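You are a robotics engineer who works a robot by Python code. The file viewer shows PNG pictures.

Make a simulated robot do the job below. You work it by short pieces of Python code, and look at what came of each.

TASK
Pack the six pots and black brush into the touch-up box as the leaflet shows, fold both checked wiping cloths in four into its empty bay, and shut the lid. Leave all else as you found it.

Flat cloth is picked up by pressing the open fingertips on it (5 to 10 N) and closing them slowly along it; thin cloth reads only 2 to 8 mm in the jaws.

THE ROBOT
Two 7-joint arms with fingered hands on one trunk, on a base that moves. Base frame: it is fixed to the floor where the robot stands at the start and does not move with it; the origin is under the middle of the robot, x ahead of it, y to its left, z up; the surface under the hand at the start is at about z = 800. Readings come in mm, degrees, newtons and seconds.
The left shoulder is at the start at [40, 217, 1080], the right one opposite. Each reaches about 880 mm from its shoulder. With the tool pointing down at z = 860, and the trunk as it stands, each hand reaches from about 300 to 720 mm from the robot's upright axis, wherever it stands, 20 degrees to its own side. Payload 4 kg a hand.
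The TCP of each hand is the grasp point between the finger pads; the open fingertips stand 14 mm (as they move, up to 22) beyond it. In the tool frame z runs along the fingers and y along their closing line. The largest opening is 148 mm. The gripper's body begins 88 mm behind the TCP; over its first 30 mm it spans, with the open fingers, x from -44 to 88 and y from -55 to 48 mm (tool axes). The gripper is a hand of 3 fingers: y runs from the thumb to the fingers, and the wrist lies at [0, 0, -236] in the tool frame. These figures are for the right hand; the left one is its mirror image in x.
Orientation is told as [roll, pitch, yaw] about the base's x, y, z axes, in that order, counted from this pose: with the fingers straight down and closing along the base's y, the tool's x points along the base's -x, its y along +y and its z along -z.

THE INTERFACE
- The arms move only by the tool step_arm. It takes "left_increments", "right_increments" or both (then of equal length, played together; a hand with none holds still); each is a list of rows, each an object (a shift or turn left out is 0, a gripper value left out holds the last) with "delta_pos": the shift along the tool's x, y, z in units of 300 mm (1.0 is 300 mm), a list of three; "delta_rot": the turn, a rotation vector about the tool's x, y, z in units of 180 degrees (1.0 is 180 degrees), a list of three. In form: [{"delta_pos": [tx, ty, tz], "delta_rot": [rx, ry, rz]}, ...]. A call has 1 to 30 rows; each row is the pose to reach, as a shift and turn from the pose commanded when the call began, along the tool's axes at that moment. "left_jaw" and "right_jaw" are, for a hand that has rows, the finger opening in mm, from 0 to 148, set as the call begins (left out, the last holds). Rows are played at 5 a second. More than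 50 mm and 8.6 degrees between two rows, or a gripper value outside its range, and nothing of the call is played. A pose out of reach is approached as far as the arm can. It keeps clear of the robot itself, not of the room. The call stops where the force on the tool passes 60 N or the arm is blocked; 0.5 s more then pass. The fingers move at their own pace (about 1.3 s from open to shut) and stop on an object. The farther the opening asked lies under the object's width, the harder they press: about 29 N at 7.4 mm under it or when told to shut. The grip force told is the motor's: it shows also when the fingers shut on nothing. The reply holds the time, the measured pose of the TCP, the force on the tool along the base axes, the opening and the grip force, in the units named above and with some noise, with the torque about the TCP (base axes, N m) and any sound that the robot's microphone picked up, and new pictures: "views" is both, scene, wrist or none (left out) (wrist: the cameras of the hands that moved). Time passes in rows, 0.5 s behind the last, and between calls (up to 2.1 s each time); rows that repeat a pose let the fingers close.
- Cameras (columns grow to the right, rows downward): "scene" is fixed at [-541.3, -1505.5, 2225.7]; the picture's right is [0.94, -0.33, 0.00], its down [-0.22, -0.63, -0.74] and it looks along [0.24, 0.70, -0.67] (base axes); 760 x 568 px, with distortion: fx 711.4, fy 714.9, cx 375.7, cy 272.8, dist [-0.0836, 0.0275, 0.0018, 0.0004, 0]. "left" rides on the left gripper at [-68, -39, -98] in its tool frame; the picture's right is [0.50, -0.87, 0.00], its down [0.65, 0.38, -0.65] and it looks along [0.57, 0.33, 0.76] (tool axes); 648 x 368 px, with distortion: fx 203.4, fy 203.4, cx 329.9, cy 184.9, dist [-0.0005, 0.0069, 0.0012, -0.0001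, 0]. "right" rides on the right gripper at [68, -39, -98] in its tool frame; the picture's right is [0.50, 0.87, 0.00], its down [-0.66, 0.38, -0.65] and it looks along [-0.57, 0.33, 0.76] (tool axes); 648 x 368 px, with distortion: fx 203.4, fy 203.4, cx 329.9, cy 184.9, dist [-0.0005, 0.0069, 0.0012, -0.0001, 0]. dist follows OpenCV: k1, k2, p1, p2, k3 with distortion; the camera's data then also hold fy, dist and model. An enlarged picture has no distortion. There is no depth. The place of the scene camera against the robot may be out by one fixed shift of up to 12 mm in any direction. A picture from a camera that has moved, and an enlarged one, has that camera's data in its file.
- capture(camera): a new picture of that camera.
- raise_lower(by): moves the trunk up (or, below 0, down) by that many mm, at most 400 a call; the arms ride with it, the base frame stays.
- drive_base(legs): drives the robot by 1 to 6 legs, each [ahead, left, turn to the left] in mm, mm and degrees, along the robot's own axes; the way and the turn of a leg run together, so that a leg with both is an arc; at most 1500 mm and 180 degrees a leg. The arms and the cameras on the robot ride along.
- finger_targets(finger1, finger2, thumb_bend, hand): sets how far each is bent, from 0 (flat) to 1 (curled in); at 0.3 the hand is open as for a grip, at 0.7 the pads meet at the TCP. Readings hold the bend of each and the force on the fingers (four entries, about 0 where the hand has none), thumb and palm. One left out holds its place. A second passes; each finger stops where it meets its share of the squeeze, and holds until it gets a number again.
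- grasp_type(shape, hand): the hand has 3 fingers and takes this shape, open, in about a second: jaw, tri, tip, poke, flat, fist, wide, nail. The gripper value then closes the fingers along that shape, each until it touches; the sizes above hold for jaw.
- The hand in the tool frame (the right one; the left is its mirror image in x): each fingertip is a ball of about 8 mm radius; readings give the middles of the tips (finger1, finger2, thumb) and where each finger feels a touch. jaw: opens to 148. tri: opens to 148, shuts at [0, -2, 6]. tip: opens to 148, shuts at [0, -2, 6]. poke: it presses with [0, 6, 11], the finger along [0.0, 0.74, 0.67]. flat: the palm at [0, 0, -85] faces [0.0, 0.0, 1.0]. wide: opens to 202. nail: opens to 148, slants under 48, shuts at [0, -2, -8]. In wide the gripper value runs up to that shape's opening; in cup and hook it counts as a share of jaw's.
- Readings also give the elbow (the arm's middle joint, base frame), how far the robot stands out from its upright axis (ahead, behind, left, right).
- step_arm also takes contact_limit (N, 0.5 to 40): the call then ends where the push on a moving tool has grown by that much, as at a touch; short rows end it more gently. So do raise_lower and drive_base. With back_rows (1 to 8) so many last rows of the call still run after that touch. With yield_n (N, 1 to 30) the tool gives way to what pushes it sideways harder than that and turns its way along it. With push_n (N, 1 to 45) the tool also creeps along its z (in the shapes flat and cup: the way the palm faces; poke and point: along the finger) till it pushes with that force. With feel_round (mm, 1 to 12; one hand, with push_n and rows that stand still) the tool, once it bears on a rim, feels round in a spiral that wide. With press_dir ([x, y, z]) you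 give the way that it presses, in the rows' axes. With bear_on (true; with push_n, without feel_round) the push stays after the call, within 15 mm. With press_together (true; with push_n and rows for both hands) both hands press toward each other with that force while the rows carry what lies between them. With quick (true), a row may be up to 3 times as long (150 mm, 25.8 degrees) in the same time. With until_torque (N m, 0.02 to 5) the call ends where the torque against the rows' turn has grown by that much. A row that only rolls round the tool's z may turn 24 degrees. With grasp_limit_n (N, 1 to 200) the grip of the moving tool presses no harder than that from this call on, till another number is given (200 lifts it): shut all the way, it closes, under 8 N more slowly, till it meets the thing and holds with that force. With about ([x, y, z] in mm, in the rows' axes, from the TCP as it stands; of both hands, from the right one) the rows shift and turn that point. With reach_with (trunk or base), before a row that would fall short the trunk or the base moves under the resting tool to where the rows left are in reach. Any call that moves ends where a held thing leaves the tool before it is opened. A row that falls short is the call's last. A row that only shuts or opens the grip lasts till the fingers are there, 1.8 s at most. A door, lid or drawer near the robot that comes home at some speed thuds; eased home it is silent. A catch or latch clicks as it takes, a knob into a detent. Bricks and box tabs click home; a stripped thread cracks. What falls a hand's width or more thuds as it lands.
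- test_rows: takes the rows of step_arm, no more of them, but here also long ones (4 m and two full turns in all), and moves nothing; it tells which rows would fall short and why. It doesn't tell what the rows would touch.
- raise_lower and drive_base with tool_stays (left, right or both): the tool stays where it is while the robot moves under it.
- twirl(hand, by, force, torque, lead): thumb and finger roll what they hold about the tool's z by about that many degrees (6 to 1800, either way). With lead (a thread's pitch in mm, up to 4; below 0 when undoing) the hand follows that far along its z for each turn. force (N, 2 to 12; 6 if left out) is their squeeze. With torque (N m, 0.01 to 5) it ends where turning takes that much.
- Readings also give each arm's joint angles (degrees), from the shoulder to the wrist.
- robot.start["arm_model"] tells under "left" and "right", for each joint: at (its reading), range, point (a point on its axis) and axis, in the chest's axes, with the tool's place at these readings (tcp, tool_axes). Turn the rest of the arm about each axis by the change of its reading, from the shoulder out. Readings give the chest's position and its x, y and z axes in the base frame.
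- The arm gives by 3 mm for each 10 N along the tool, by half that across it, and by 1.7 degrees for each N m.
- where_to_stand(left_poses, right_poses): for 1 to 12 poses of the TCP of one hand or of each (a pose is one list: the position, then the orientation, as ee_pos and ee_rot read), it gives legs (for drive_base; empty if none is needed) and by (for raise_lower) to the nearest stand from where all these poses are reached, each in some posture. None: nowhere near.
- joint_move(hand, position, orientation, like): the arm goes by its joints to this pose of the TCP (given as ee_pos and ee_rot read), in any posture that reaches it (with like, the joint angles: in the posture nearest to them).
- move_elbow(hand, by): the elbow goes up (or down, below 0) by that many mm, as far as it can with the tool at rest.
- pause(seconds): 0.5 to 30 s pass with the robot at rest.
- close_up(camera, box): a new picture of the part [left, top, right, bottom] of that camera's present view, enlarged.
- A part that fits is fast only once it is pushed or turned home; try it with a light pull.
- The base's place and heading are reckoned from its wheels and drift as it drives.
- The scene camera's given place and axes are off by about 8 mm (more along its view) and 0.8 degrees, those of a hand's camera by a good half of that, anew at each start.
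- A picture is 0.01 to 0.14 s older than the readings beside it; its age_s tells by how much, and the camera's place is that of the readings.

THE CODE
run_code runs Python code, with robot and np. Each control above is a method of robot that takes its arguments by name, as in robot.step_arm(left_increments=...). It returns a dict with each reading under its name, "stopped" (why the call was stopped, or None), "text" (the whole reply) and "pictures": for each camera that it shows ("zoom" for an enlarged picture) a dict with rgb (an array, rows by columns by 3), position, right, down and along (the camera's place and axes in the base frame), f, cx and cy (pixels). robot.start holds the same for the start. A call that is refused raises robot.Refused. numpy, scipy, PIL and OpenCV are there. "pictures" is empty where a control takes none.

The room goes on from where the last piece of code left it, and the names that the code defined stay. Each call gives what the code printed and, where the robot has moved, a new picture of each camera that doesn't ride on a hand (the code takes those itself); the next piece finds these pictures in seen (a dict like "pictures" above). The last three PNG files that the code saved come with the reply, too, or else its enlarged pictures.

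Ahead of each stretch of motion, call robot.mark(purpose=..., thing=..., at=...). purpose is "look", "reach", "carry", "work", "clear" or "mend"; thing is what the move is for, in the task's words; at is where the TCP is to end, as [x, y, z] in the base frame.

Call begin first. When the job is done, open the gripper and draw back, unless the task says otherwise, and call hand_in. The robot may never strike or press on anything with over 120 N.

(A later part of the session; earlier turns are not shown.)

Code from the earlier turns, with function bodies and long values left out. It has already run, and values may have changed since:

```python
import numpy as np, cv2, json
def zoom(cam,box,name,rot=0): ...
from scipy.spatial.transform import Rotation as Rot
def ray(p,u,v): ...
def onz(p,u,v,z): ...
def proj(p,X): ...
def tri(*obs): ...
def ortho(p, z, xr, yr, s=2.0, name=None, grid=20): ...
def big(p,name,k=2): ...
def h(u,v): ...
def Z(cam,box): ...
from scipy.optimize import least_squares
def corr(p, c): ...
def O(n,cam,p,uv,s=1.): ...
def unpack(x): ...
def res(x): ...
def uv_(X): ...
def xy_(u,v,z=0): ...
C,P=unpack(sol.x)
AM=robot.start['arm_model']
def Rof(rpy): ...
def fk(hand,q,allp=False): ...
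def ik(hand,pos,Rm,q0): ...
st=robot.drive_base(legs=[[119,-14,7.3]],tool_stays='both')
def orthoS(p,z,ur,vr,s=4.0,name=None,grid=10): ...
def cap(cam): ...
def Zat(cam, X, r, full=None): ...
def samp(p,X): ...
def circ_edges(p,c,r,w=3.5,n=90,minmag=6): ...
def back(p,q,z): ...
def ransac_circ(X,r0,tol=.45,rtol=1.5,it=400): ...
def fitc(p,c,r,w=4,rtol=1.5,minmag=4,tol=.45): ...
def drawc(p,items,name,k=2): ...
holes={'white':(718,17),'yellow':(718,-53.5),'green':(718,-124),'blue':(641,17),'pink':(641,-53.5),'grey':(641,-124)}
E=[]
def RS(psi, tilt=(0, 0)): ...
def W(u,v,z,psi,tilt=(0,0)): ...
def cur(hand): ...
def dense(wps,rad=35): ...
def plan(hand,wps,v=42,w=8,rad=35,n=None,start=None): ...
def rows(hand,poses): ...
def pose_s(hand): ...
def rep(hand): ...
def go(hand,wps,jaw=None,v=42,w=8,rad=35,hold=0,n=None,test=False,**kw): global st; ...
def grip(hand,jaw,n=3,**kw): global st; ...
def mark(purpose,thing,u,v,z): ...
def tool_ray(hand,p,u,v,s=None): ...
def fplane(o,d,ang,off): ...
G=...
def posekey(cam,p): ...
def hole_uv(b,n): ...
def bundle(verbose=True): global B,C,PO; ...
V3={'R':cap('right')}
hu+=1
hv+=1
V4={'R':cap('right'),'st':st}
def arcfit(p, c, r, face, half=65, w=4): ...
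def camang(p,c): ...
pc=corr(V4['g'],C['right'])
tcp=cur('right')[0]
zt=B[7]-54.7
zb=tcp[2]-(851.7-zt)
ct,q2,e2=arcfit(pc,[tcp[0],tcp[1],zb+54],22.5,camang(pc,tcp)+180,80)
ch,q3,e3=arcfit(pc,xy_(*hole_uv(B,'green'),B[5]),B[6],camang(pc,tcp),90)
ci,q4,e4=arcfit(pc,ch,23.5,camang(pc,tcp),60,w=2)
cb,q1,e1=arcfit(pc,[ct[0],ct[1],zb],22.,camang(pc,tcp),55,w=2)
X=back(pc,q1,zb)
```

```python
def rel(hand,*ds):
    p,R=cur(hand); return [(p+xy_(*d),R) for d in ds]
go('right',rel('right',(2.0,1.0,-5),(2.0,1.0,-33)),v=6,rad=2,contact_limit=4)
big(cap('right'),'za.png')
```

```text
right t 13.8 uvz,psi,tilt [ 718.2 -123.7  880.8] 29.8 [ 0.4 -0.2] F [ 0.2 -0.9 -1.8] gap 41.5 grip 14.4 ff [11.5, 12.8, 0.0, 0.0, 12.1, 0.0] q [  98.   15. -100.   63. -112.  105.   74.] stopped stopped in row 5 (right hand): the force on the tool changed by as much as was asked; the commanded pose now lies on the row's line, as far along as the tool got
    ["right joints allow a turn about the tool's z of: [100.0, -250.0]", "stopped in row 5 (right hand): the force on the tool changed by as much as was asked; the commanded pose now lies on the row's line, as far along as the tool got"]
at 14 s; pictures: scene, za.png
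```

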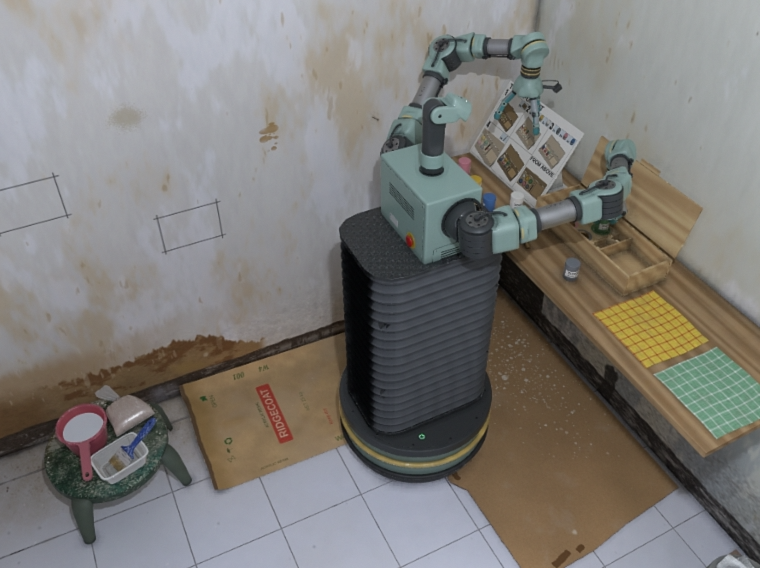

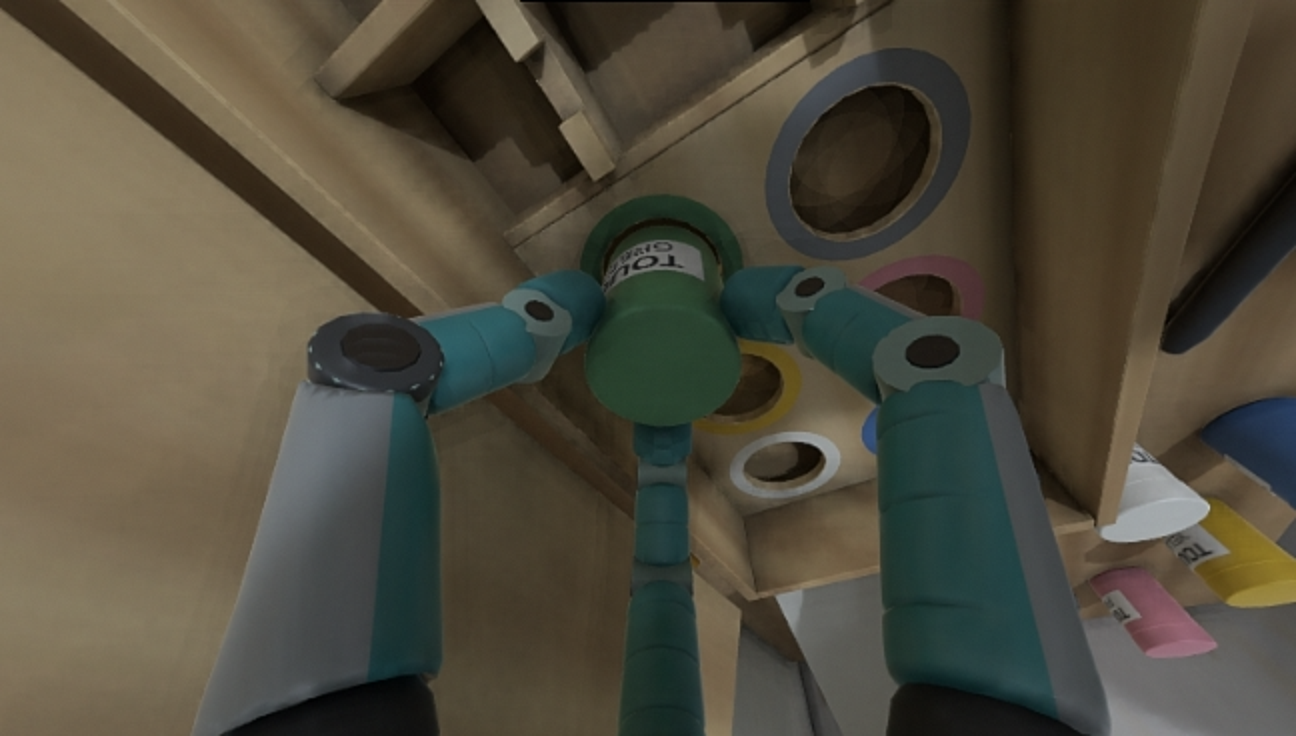

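```python
def align(hand,name,zgrip,fn='zb.png',rf=21.8,guess=(0,0)):
    tcp,Rt=cur(hand); full=cap(hand); zb=tcp[2]-(zgrip-(B[7]-54.7))
    hc=xy_(*hole_uv(B,name),B[5])
    p=Zat(hand,[hc,[tcp[0],tcp[1],zb+55]],38,full); pc=corr(p,C[hand]); a=camang(pc,tcp)
    ct,q2,e2=arcfit(pc,[tcp[0],tcp[1],zb+54],22.5,a+180,80)
    cb,q1,e1=arcfit(pc,[ct[0]+guess[0],ct[1]+guess[1],zb],rf,a,55,w=1.9)
    ch,q3,e3=arcfit(pc,hc,B[6],a,90,w=3.5)
    print('tcp',uv_(tcp),'top',uv_(ct),round(e2,2),'foot',uv_(cb),round(e1,2),len(q1),'ring',uv_(ch),round(e3,2),len(q3)); print('ring-foot',uv_(ch-cb),'ring-tcp',uv_(ch-tcp))
    drawc(p,[q1,q2,q3],fn); return uv_(ch-cb)[:2],p
d,p=align('right','green',851.7,guess=(-.8,-.8))
```

```text
tcp [ 718.25 -123.74  880.8 ] top [ 716.31 -124.88  883.44] 0.09 foot [ 715.91 -124.95  829.44] 0.01 55 ring [ 716.16 -125.35  827.5 ] 0.1 85
ring-foot [ 0.25 -0.4  -1.94] ring-tcp [ -2.09  -1.61 -53.3 ]
at 14 s; pictures: zb.png
```

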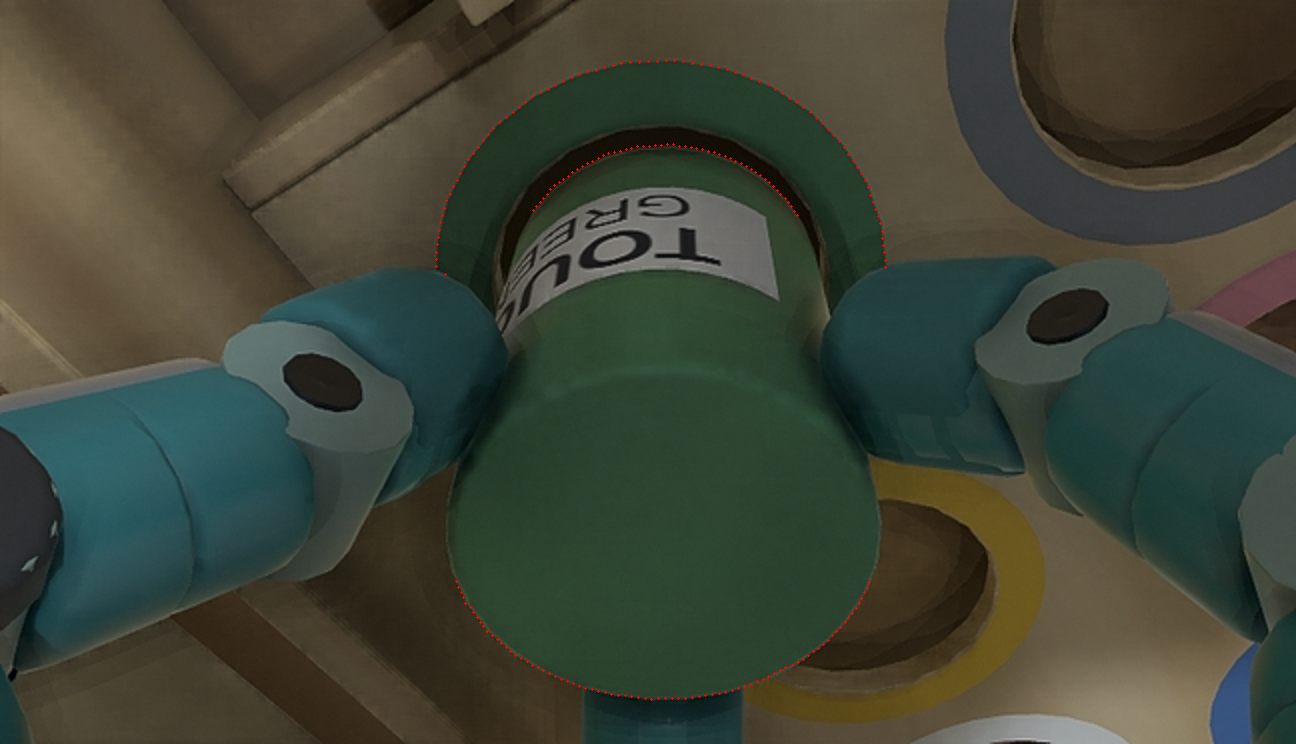

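```python
go('right',rel('right',(-.1,-.7,-1),(-.1,-.7,-25)),v=3.5,rad=1,contact_limit=5)
big(cap('right'),'za.png')
```

```text
right t 16.3 uvz,psi,tilt [ 718.7 -124.1  859.1] 29.8 [ 0.4 -0.2] F [ 0.8  0.4 -0.9] gap 41.8 grip 13.8 ff [11.7, 13.1, 0.0, 0.0, 12.5, 0.0] q [  96.   16. -100.   63. -112.  103.   75.] stopped stopped in row 9 (right hand): the force on the tool changed by as much as was asked; the commanded pose now lies on the row's line, as far along as the tool got
    ["right joints allow a turn about the tool's z of: [100.0, -250.0]", "stopped in row 9 (right hand): the force on the tool changed by as much as was asked; the commanded pose now lies on the row's line, as far along as the tool got"]
at 16 s; pictures: scene, za.png
```

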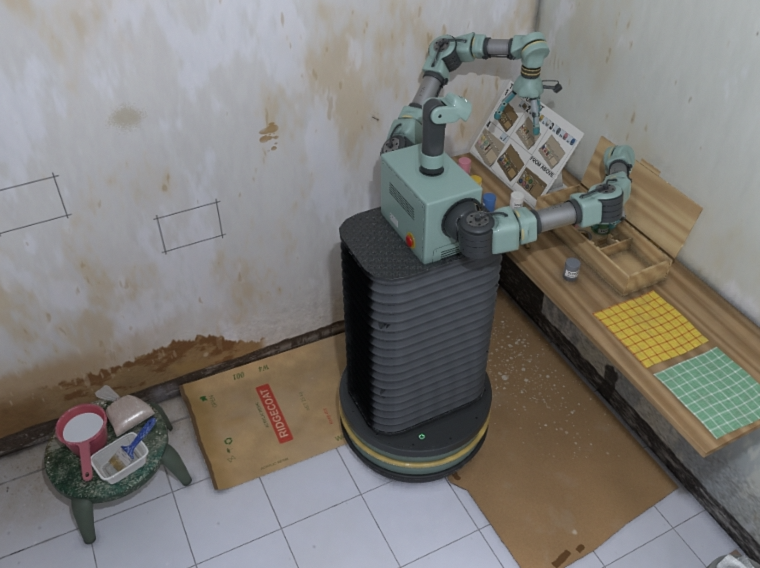

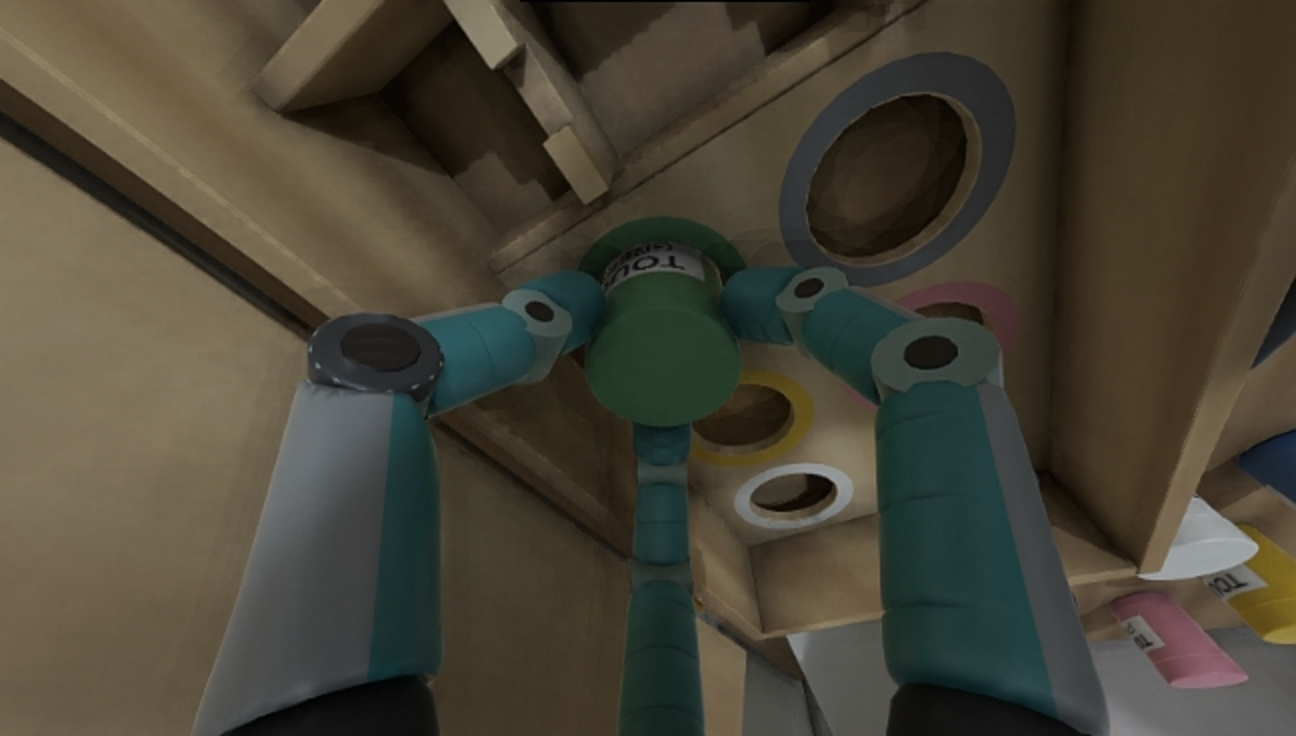

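```python
V5={'R':cap('right'),'st':st}
V5['cradle']=Z('right',[110,0,340,150]); V5['grey']=Zat('right',xy_(*hole_uv(B,'grey'),827),38,V5['R']); V5['white']=Zat('right',xy_(*hole_uv(B,'white'),827),38,V5['R'])
for n in ['grey','white']:
    o=fitc(corr(V5[n],C['right']),xy_(*hole_uv(B,n),B[5]),B[6],w=4,rtol=.6); print(n,uv_(o[0]),o[1],len(o[2])); E.append(('H'+n,'right',V5[n],o[2]))
print('f1 pins',[fplane(*tool_ray('right',V5['R'],*h(*q)),30,11) for q in [(808,288),(931,351)]],'th',[fplane(*tool_ray('right',V5['R'],*h(*q)),-90,11) for q in [(539,311),(381,347)]])
big(V5['cradle'],'za.png')
mark('clear','green pot',590,-235,975)
grip('right',53,n=2)
go('right',[W(718.5,-124.3,925,30),W(590,-235,975,25)],v=42,rad=30)
V6={'R':cap('right'),'st':st}; big(V6['R'],'zb.png')
```

```text
grey [ 638.81 -125.7   827.5 ] 31.743102191672456 74
white [715.15  16.54 827.5 ] 31.801053547066854 63
f1 pins [(46.7, -9.9), (58.2, -40.9)] th [(37.3, -12.5), (57.6, -39.8)]
right t 17.6 uvz,psi,tilt [ 717.6 -124.5  858.2] 29.8 [ 0.4 -0.2] F [-0.6  0.2  0. ] gap 53.3 grip 0.0 ff [0.1, 0.0, 0.0, 0.1, 0.0, 0.0] q [  96.   16. -100.   63. -112.  102.   75.] stopped None
    ["right joints allow a turn about the tool's z of: [100.0, -250.0]"]
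   tips [[28.7, 17.0, 6.1], [-28.4, 17.0, 5.9], [0.1, -33.6, 5.4]]
right t 19.7 uvz,psi,tilt [ 590.8 -236.3  974.6] 25.2 [-0.1 -0.3] F [0.7 0.  0.3] gap 53.5 grip 0.0 ff [0.1, 0.0, 0.1, 0.0, 0.0, 0.0] q [ 112.   42.  -98.  101. -110.  114.   86.] stopped None
    ["right joints allow a turn about the tool's z of: [110.0, -260.0]"]
at 20 s; pictures: scene, za.png, zb.png
```

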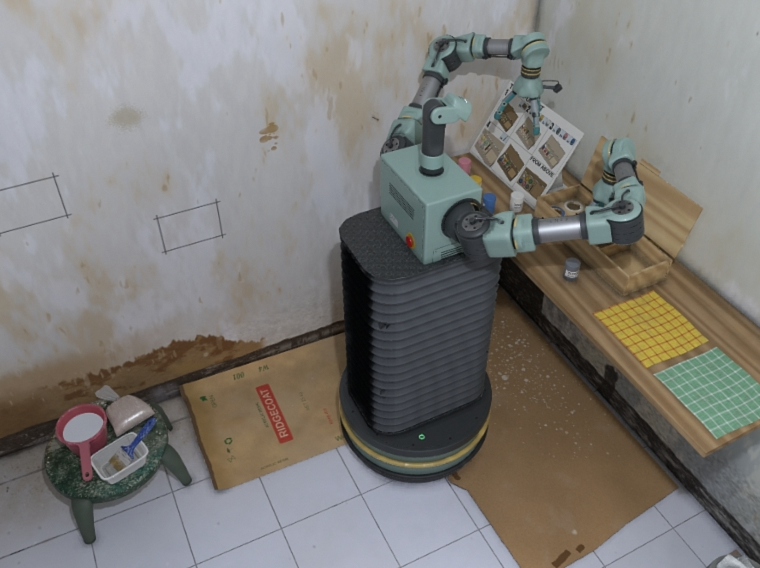

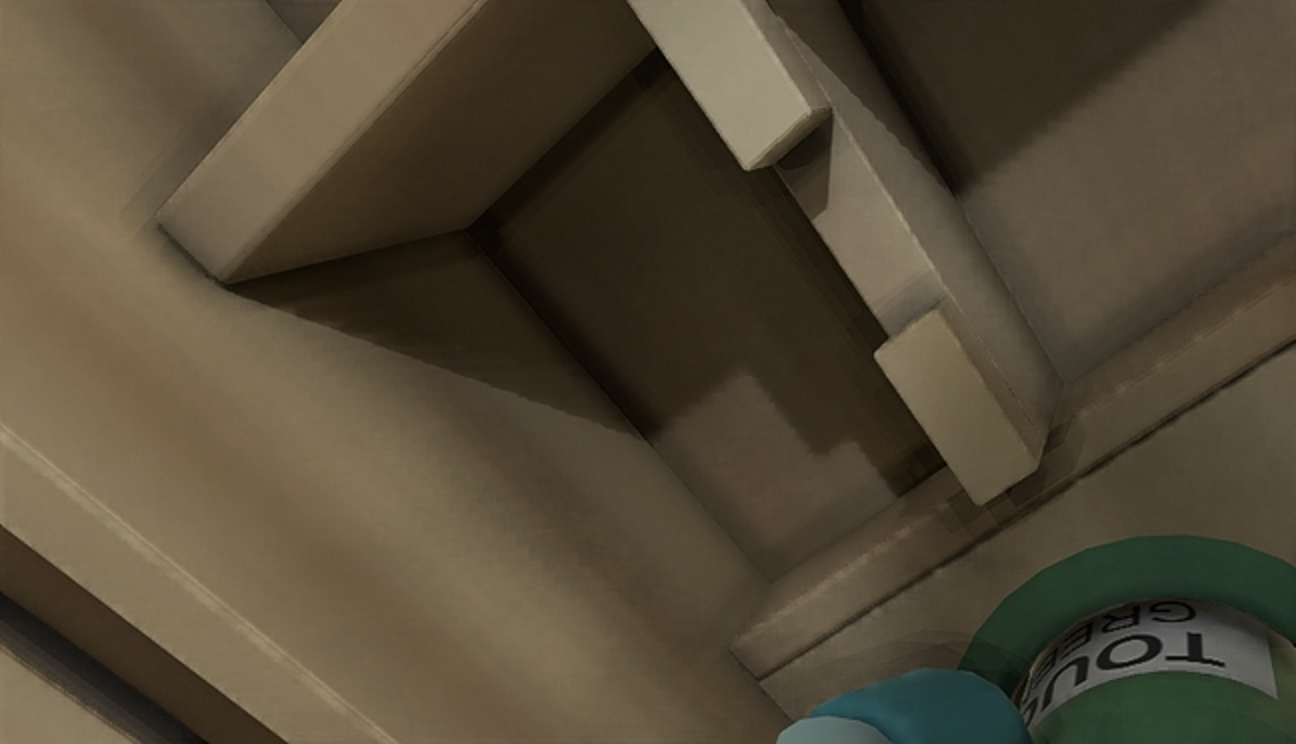

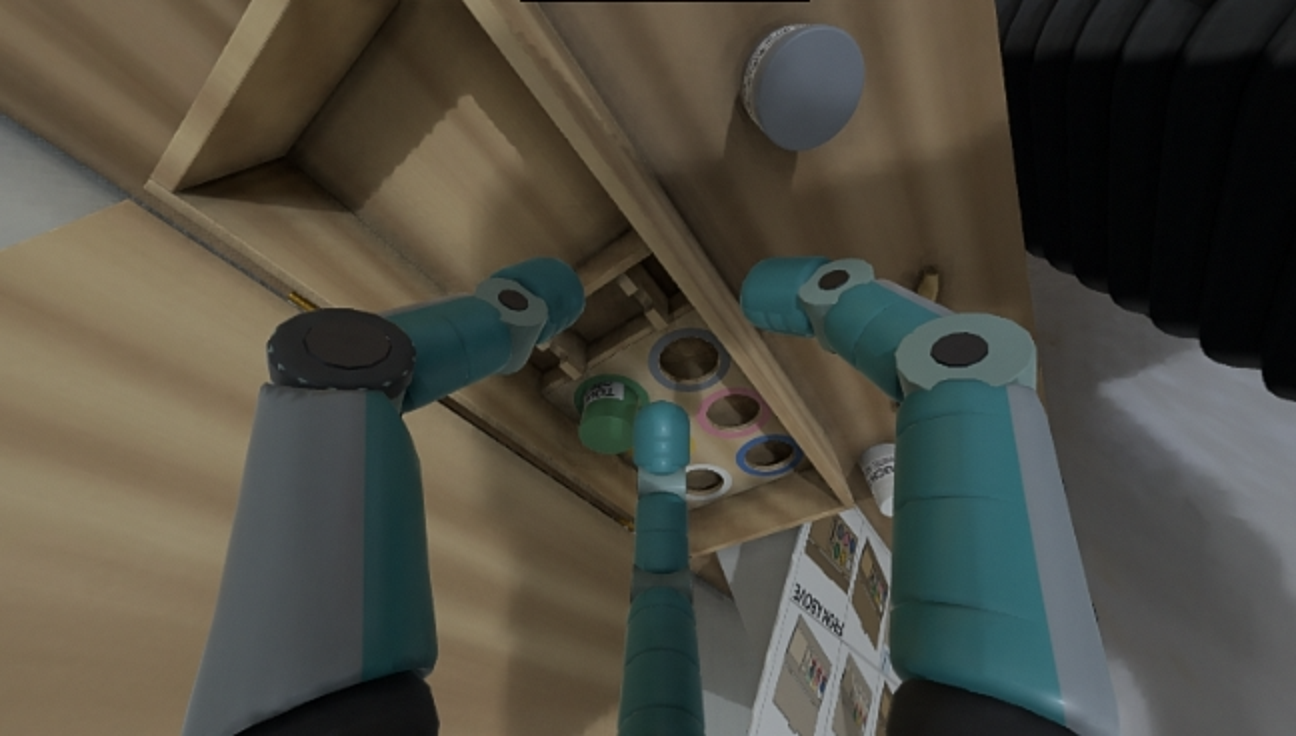

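```python
V6['holes']=Zat('right',[xy_(*holes[k],826.5) for k in holes],35,V6['R']); V6['gr']=Zat('right',xy_(505,-244,855),32,V6['R']); V6['cradle']=Z('right',[255,105,375,205]); V6['bay']=Z('right',[50,0,350,170]);V6['leaf']=Z('right',[330,230,470,368])
for n in ['grey','pink','blue']:
    o=fitc(corr(V6['holes'],C['right']),xy_(*hole_uv(B,n),B[5]),B[6],w=4,rtol=.6); print(n,uv_(o[0]),o[1],len(o[2])); E.append(('H'+n,'right',V6['holes'],o[2]))
o=fitc(corr(V6['gr'],C['right']),xy_(505,-244,B[7]),22.3,w=5); print(uv_(o[0]),o[1],len(o[2])); E.append(('Pgrey','right',V6['gr'],o[2]))
HELD=[]  # (cam,pic,pixels,tcp,R,zgrip)
def add_held(hand,p,s,zgrip):
    tcp=np.array(s[hand+'_ee_pos']); pc=corr(p,C[hand])
    ct,q,e=arcfit(pc,[tcp[0],tcp[1],tcp[2]+B[7]-zgrip-.7],22.5,camang(pc,tcp)+180,80); HELD.append((hand,p,q,tcp,zgrip)); print('held top - tcp',uv_(ct-tcp),e)
add_held('right',V4['g'],V4['st'],851.7); add_held('right',V3['held'],V3['st'],851.7)
def bundle(verbose=True):
    global C,B,PO
    keys=sorted({posekey(c,p) for n,c,p,q in E}); pn=sorted(G)
    def un(x):
        return {'left':x[:6],'right':x[6:12]},x[12:22],{n:x[22+2*i:24+2*i] for i,n in enumerate(pn)},{k:x[22+2*len(pn)+6*i:28+2*len(pn)+6*i] for i,k in enumerate(keys)}
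    def f(x):
        Cc,b,Pp,N=un(x); r=[]
        for n,c,p,q in E:
            pc=corr(p,Cc[c]+N[posekey(c,p)])
            if n[0]=='H': cen=xy_(*hole_uv(b,n[1:]),b[5]); R_=b[6]
            else: cen=xy_(*Pp[n],b[7]); R_=b[8]
            X=back(pc,q[::3],cen[2]); r.append((np.linalg.norm(X[:,:2]-cen[:2],axis=1)-R_)/.5)
        for c,p,q,tcp,zg in HELD:
            X=back(corr(p,Cc[c]),q[::6],tcp[2]+b[7]-zg); r.append((np.linalg.norm(X[:,:2]-tcp[:2],axis=1)-b[8])/1.)
        for c in Cc: r+= [Cc[c][:3]/3,Cc[c][3:]/.35]
        for k in N: r+=[N[k][:3]/.5,N[k][3:]/.08]
        for n in pn: r.append((Pp[n]-G[n])/30)
        r.append([(b[9]-862.5)/10,(b[7]-854.7)/3])
        return np.concatenate(r)
    x0=np.concatenate([C['left'],C['right'],B]+[PO[n] for n in pn]+[np.zeros(6*len(keys))])
    s=least_squares(f,x0,loss='soft_l1',max_nfev=15); Cc,B,PO,N=un(s.x); C.update(Cc)
    if verbose:
        sd=np.sqrt(np.diag(np.linalg.inv(s.jac.T@s.jac)))
        print('cost',round(s.cost,1),'n',len(s.fun)); print('L',Cc['left'],sd[:6]); print('R',Cc['right'],sd[6:12]); print('box',B,'\n sd',sd[12:22]); print({k:v.round(1) for k,v in PO.items()}); print({n:hole_uv(B,n).round(1) for n in holes})
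bundle()
go('left',[W(*PO['Pyellow'],925,-90),W(*PO['Pyellow'],852,-90),W(*PO['Pyellow'],955,-90),W(718,-54,955,-90),W(718,-54,858,-90)],test=True,v=50,w=8.5,n=30)
```

```text
grey [ 639.51 -126.33  827.5 ] 31.361734497629115 80
pink [638.93 -56.46 827.5 ] 31.338100839242863 74
blue [638.39  13.35 827.5 ] 31.285423951072158 78
[ 505.63 -243.68  855.04] 22.179795919576755 73
held top - tcp [-1.32 -1.02  2.64] 0.0905294320520369
held top - tcp [-1.85  0.7   2.64] 0.07555866890303697
cost 51.3 n 796
L [ 0.63  4.76 -1.77 -0.23  0.41  0.32] [1.99 2.79 2.01 0.3  0.44 0.48]
R [-1.34 -1.86  5.92  0.57 -0.23 -0.24] [0.39 1.53 1.87 0.06 0.1  0.12]
box [678.58 -55.56   0.44  76.19  70.1  827.09  31.44 854.3   22.33 862.5 ] 
 sd [ 0.54  0.7   0.14  0.18  0.14  2.34  0.06  2.32  0.06 10.  ]
{'Pblue': array([463.6, 150.8]), 'Pgreen': array([ 466. , -143.1]), 'Pgrey': array([ 507.1, -243.7]), 'Ppink': array([506. , 380.1]), 'Pwhite': array([554.7, 117.9]), 'Pyellow': array([477.2, 263.2])}
{'white': array([716.1,  14.8]), 'yellow': array([716.7, -55.3]), 'green': array([ 717.2, -125.4]), 'blue': array([639.9,  14.2]), 'pink': array([640.5, -55.9]), 'grey': array([ 641., -126.])}
30 every row is in reach
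left fingertips at the last pose, as now bent (base frame): [[770.0, -25.0, 851.0], [752.0, 115.0, 851.0], [639.0, 29.0, 851.0]]
at 20 s; pictures: scene, 092_zoom.png, 093_zoom.png, 094_zoom.png
```

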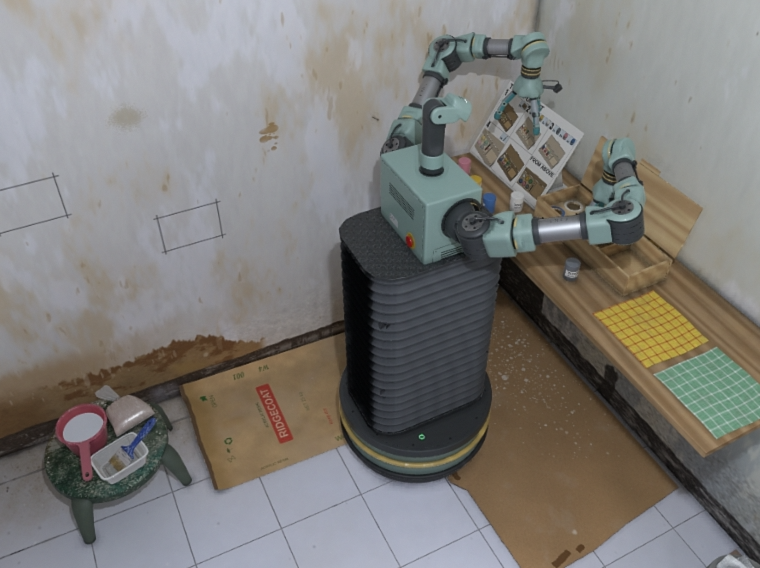

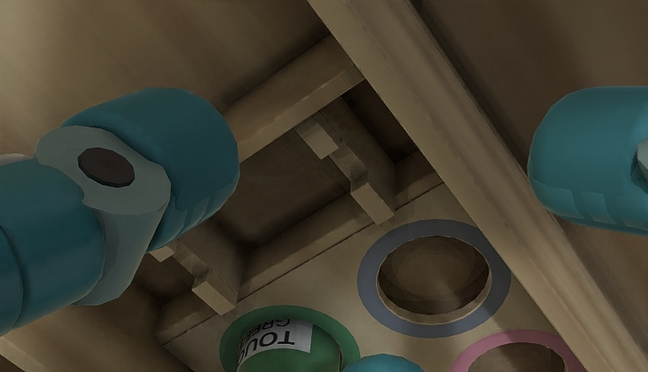

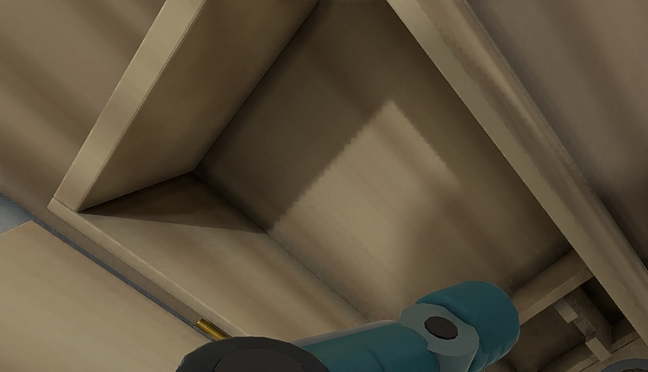

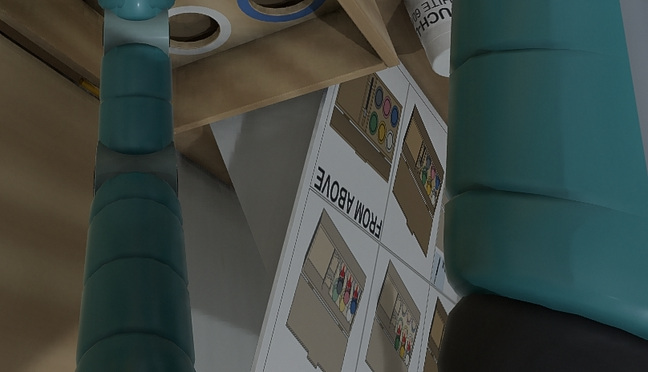

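```python
def look_pots(hand,ns,add=True,full=None):
    full=full or cap(hand); out={}
    for n in ns:
        c=xy_(*PO['P'+n],B[7]); p=Zat(hand,c,32,full); o=fitc(corr(p,C[hand]),c,B[8],w=6)
        print(n,None if o is None else (uv_(o[0]).round(1),round(o[1],2),len(o[2])))
        if o is not None:
            out[n]=uv_(o[0])
            if add and len(o[2])>50 and abs(o[1]-B[8])<.7: E.append(('P'+n,hand,p,o[2]))
    return out
def look_holes(hand,ns,add=True,full=None):
    full=full or cap(hand)
    for n in ns:
        c=xy_(*hole_uv(B,n),B[5]); p=Zat(hand,c,38,full); o=fitc(corr(p,C[hand]),c,B[6],w=5,rtol=.8)
        print('H',n,None if o is None else (uv_(o[0]).round(1),round(o[1],2),len(o[2])))
        if o is not None and add and len(o[2])>50: E.append(('H'+n,hand,p,o[2]))
mark('reach','yellow pot',*PO['Pyellow'],852)
go('left',[W(*PO['Pyellow'],915,-90)],jaw=72)
F=cap('left'); big(F,'za.png')
look_pots('left',['yellow','blue','pink','white'],full=F)
bundle()
big(F,'za.png')
```

```text
left t 23.2 uvz,psi,tilt [481.2 245.3 927. ] -87.1 [-0.3 -0.6] F [-0.2  0.3 -0.3] gap 70.6 grip 0.0 ff [0.1, 0.1, 0.0, 0.0, 0.0, 0.1] q [ 118.   59. -110.  127. -108.  104. -145.] stopped stopped in row 13 (left hand): the arm was blocked (forearm on something outside); the commanded pose is now the measured one
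    ["left joints allow a turn about the tool's z of: [30.0, -350.0]", 'the left forearm leant on something, up to 57 N', 'hardest press of base, trunk or arm so far: 57 N', 'stops so far: 1', 'stopped in row 13 (left hand): the arm was blocked (forearm on something outside); the commanded pose is now the measured one']
yellow (array([478.4, 263.5, 854.3]), np.float64(22.38), 81)
blue (array([463.3, 148.9, 854.3]), np.float64(25.22), 24)
pink (array([506.3, 380.2, 854.3]), np.float64(22.55), 66)
white (array([556.4, 117.7, 854.3]), np.float64(22.56), 44)
cost 56.0 n 851
L [ 1.51  3.22 -1.77 -0.43  0.28  0.36] [1.07 1.94 1.8  0.2  0.27 0.3 ]
R [-1.36 -1.76  5.76  0.58 -0.24 -0.24] [0.39 1.48 1.82 0.06 0.09 0.11]
box [678.6  -55.69   0.43  76.18  70.09 827.27  31.43 854.47  22.33 862.5 ] 
 sd [ 0.51  0.65  0.13  0.18  0.13  2.27  0.06  2.24  0.05 10.  ]
{'Pblue': array([463.8, 150.7]), 'Pgreen': array([ 466. , -143.2]), 'Pgrey': array([ 507.1, -243.7]), 'Ppink': array([506.1, 379.8]), 'Pwhite': array([554.8, 117.8]), 'Pyellow': array([477.5, 262.9])}
{'white': array([716.2,  14.7]), 'yellow': array([716.7, -55.4]), 'green': array([ 717.2, -125.5]), 'blue': array([640. ,  14.1]), 'pink': array([640.5, -56. ]), 'grey': array([ 641. , -126.1])}
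at 23 s; hardest press of base, trunk or arm so far: 57 N; pictures: scene, za.png
```

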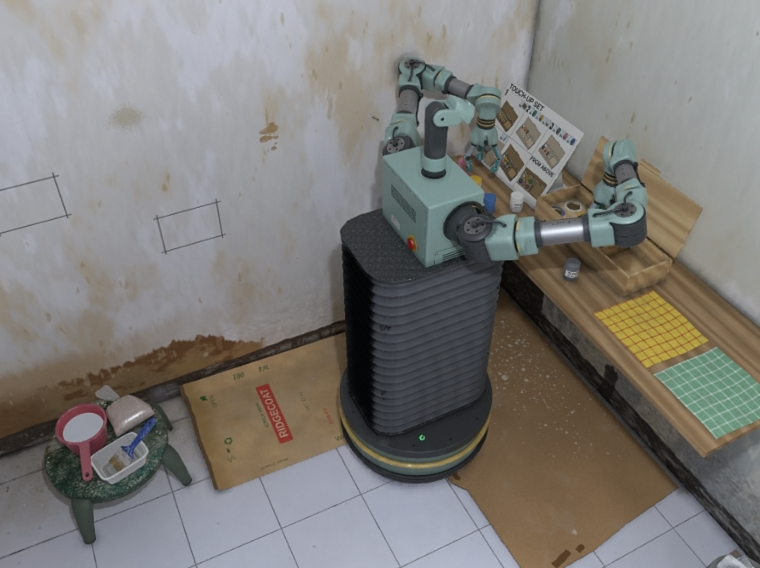

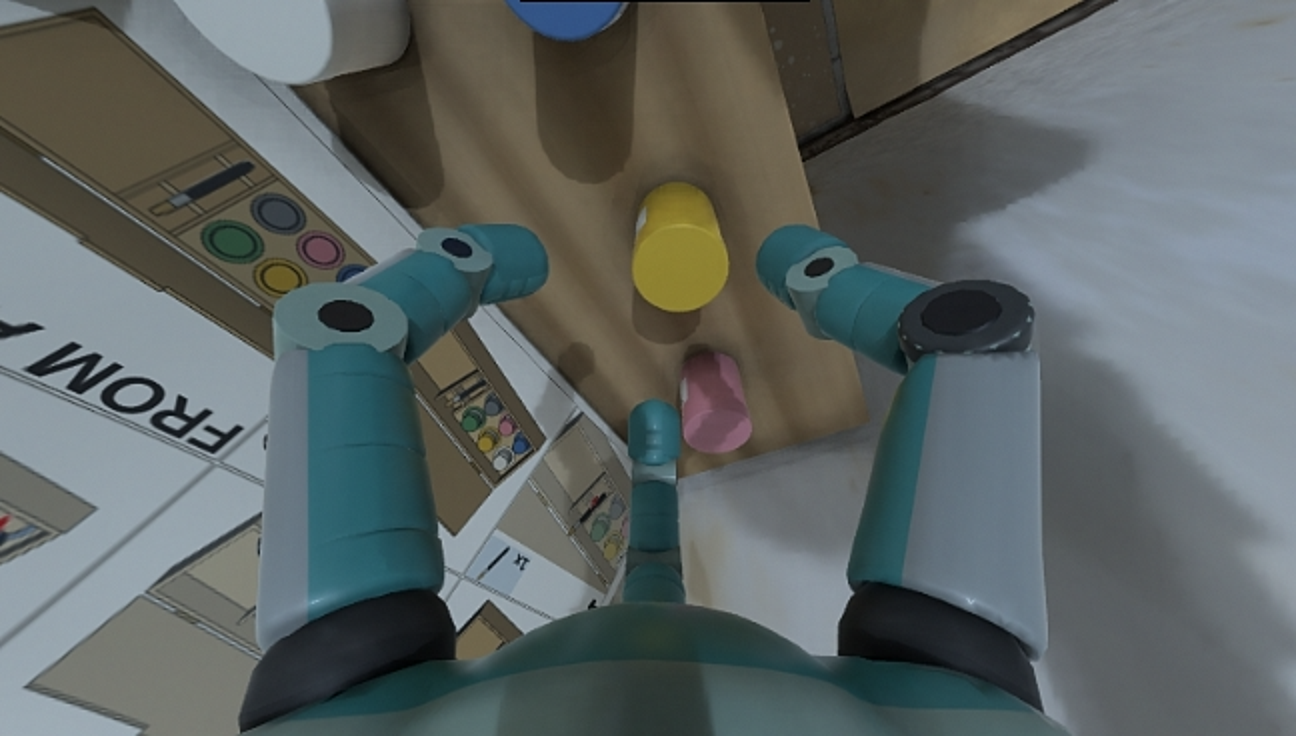

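```python
print(uv_(st['left_elbow']),uv_(st['right_elbow']),uv_(st['chest position']),st['robot x, y, heading'],st['stands out'])
def links(hand,q=None,s=None):
    s=s or st; q=s[hand+'_joint angles'] if q is None else q
    A=np.array(s['chest axes']).T; p,R,pts=fk(hand,q,True)
    return [uv_(A@x+np.array(s['chest position'])) for x in pts+[p]]
for x in links('left'): print(x)
Sx=corr(cap('scene'),C['scene'])
print('side wall foot',[uv_(onz(Sx,*q,0)) for q in [(0,462),(180,397),(310,355)]])
Fc=corr(F,C['left']); print('wall foot by hand cam',[uv_(onz(Fc,*h(*q),0)) for q in [(803,150),(1080,2)]],'shelf end',[uv_(onz(Fc,*h(*q),800)) for q in [(870,424),(680,478)]])
def swivel(hand,pos_uvz,Rm,elbow_goal,q0=None,wgt=.02):
    A=np.array(st['chest axes']).T; c=np.array(st['chest position']); pos=A.T@(xy_(*pos_uvz)-c); Rc=A.T@Rm; eg=A.T@(xy_(*elbow_goal)-c)
    lo,hi=np.array(AM[hand]['range']).T; q0=np.clip(st[hand+'_joint angles'] if q0 is None else q0,lo+3.1,hi-3.1)
    def f(q):
        p,R,pts=fk(hand,q,True); return np.concatenate([p-pos,300*Rot.from_matrix(R@Rc.T).as_rotvec(),wgt*(pts[3]-eg)])
    s=least_squares(f,q0,bounds=(lo+3,hi-3),max_nfev=80); return s.x.round(),round(np.linalg.norm(s.fun[:6]),1),links(hand,s.x)[3].round()
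for T in [(477,263,852),(477,263,955),(506,380,852),(506,380,955),(464,151,852),(717,-55,858),(640,14,858)]:
    for eg in [(350,380,1340),(350,300,1400)]:
        print(T,swivel('left',T,RS(-90),eg))
```

```text
[ 350.93  492.3  1168.9 ] [ 436.27 -455.48 1183.7 ] [ 106.22  -32.35 1079.8 ] [117.8, -7.5, 7.3] [524.0, 279.0, 575.0, 513.0]
[ 157.24  114.88 1079.98]
[ 157.19  184.97 1080.53]
[ 206.91  278.72 1107.89]
[ 349.    482.82 1174.27]
[ 413.1   414.24 1174.01]
[ 492.54  243.68 1157.56]
[ 492.18  244.24 1102.56]
[490.96 246.02 921.94]
side wall foot [array([-1337.21,   520.66,     0.  ]), array([-643.5 ,  527.33,    0.  ]), array([-91.05, 505.85,   0.  ])]
wall foot by hand cam [array([259.48, 547.07,   0.  ]), array([-254.85,  539.84,    0.  ])] shelf end [array([406.13, 493.83, 800.  ]), array([583.44, 491.35, 800.  ])]
(477, 263, 852) (array([ 132.,   54., -144.,  131., -103.,   73., -136.]), np.float64(0.1), array([ 342.,  471., 1217.]))
(477, 263, 852) (array([ 132.,   54., -144.,  131., -103.,   73., -136.]), np.float64(0.2), array([ 342.,  471., 1217.]))
(477, 263, 955) (array([ 149.,   53., -144.,  128.,  -88.,   83., -150.]), np.float64(0.1), array([ 300.,  463., 1272.]))
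(477, 263, 955) (array([ 149.,   53., -144.,  128.,  -88.,   83., -150.]), np.float64(0.1), array([ 300.,  463., 1273.]))
(506, 380, 852) (array([ 134.,   70., -144.,  116., -107.,   87., -167.]), np.float64(0.1), array([ 278.,  521., 1165.]))
(506, 380, 852) (array([ 134.,   70., -144.,  116., -107.,   87., -167.]), np.float64(0.2), array([ 278.,  521., 1165.]))
(506, 380, 955) (array([ 148.,   66., -144.,  117., -103.,   99., -169.]), np.float64(22.7), array([ 264.,  510., 1211.]))
(506, 380, 955) (array([ 148.,   66., -144.,  117., -103.,   99., -169.]), np.float64(22.7), array([ 264.,  510., 1211.]))
(464, 151, 852) (array([ 132.,   29., -144.,  136.,  -95.,   52., -109.]), np.float64(0.0), array([ 417.,  347., 1281.]))
(464, 151, 852) (array([ 132.,   29., -144.,  136.,  -95.,   52., -109.]), np.float64(0.1), array([ 417.,  347., 1282.]))
(717, -55, 858) (array([ 106.,   -7., -130.,   50.,  -73.,   85., -160.]), np.float64(0.3), array([ 507.,  116., 1164.]))
(717, -55, 858) (array([ 110.,  -11., -143.,   50.,  -55.,   79., -164.]), np.float64(0.2), array([ 498.,   96., 1180.]))
(640, 14, 858) (array([ 117.,    7., -132.,   87.,  -74.,   68., -140.]), np.float64(0.1), array([ 492.,  209., 1228.]))
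(640, 14, 858) (array([ 122.,    1., -144.,   87.,  -56.,   58., -146.]), np.float64(0.1), array([ 478.,  174., 1257.]))
at 23 s; hardest press of base, trunk or arm so far: 57 N; pictures: none, as the robot has not moved
```

```python
mark('mend','left arm off the side wall',481,150,927)
st=robot.drive_base(legs=[[3,-95,0]])
print(st['text']); rep('left'); rep('right')
print(uv_(st['left_elbow']),uv_(st['chest position']))
FL=cap('left'); FR=cap('right'); big(FL,'za.png')
a=look_pots('left',['yellow','blue','white','pink'],add=False,full=FL)
look_holes('right',['grey','pink','blue'],add=False,full=FR)
print(PO,{n:hole_uv(B,n).round(1) for n in holes})
big(FL,'za.png')
```

```text
clock: 25.1
left_ee_pos: [461.9, 217.9, 923.9]
left_ee_rot: [0.2, 0.2, -79.7]
left_contact_force: [0.2, 0.2, 0.1]
left_moment: [-0.03, 0.03, 0.01]
left_finger_gap: 70.6
left_grasp_force: 0.0
left_shape: jaw
left_bend: [0.51, 0.51, 0.51]
left_finger forces: [0.0, 0.0, 0.1, 0.0, 0.0, 0.0]
left_fingertips: [[-37.8, 22.2, 6.2], [38.0, 22.1, 5.9], [-1.1, -44.2, 6.0]]
left_joint angles: [117.9, 58.1, -109.3, 127.1, -107.8, 103.5, -143.6]
left_elbow: [304.4, 438.6, 1173.1]
right_ee_pos: [631.6, -250.1, 974.6]
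right_ee_rot: [0.2, -0.2, 32.4]
right_contact_force: [0.7, 0.0, 0.0]
right_moment: [-0.02, 0.01, -0.02]
right_finger_gap: 53.5
right_grasp_force: 0.1
right_shape: jaw
right_bend: [0.56, 0.56, 0.55]
right_finger forces: [0.0, 0.0, 0.1, 0.0, 0.1, 0.0]
right_fingertips: [[28.7, 17.0, 6.1], [-28.4, 17.0, 5.9], [0.1, -33.6, 5.4]]
right_joint angles: [111.6, 41.7, -98.5, 100.9, -109.9, 113.6, 86.1]
right_elbow: [502.8, -493.8, 1180.8]
the left forearm leant on something, up to 60 N
trunk travel left (down, up): [-248.0, 258.0]
robot x, y, heading: [138.8, -101.5, 7.4]
stands out: [527.0, 279.0, 583.0, 507.0]
chest position: [125.6, -100.9, 1079.9]
chest axes: [[0.9915, 0.1294, 0.0106], [-0.1294, 0.9916, -0.0011], [-0.0106, -0.0003, 0.9999]]
hardest press of base, trunk or arm so far: 57 N
stops so far: 1
left t 25.1 uvz,psi,tilt [486.1 156.6 923.9] -87.1 [-0.2 -0.2] F [0.2 0.2 0.1] gap 70.6 grip 0.0 ff [0.0, 0.0, 0.1, 0.0, 0.0, 0.0] q [ 118.   58. -109.  127. -108.  104. -144.] stopped None
    ['the left forearm leant on something, up to 60 N', 'hardest press of base, trunk or arm so far: 57 N', 'stops so far: 1']
right t 25.1 uvz,psi,tilt [ 594.1 -329.4  974.6] 25.0 [-0.1 -0.3] F [ 0.7 -0.1  0. ] gap 53.5 grip 0.1 ff [0.0, 0.0, 0.1, 0.0, 0.1, 0.0] q [ 112.   42.  -98.  101. -110.  114.   86.] stopped None
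    ['the left forearm leant on something, up to 60 N', 'hardest press of base, trunk or arm so far: 57 N', 'stops so far: 1']
[ 358.35  395.74 1173.1 ] [ 111.56 -116.24 1079.9 ]
yellow (array([477.2, 263.3, 854.5]), np.float64(22.55), 70)
blue (array([463.6, 150.6, 854.5]), np.float64(22.48), 74)
white (array([555.1, 118.1, 854.5]), np.float64(22.92), 38)
pink (array([505.9, 380.3, 854.5]), np.float64(22.63), 63)
H grey (array([ 642.5, -123.8,  827.3]), np.float64(31.6), 54)
H pink (array([642. , -53.5, 827.3]), np.float64(31.55), 48)
H blue (array([641.7,  16.8, 827.3]), np.float64(31.57), 64)
{'Pblue': array([463.84, 150.67]), 'Pgreen': array([ 466.03, -143.2 ]), 'Pgrey': array([ 507.13, -243.73]), 'Ppink': array([506.09, 379.75]), 'Pwhite': array([554.77, 117.77]), 'Pyellow': array([477.51, 262.91])} {'white': array([716.2,  14.7]), 'yellow': array([716.7, -55.4]), 'green': array([ 717.2, -125.5]), 'blue': array([640. ,  14.1]), 'pink': array([640.5, -56. ]), 'grey': array([ 641. , -126.1])}
at 25 s; hardest press of base, trunk or arm so far: 57 N; pictures: scene, za.png
```

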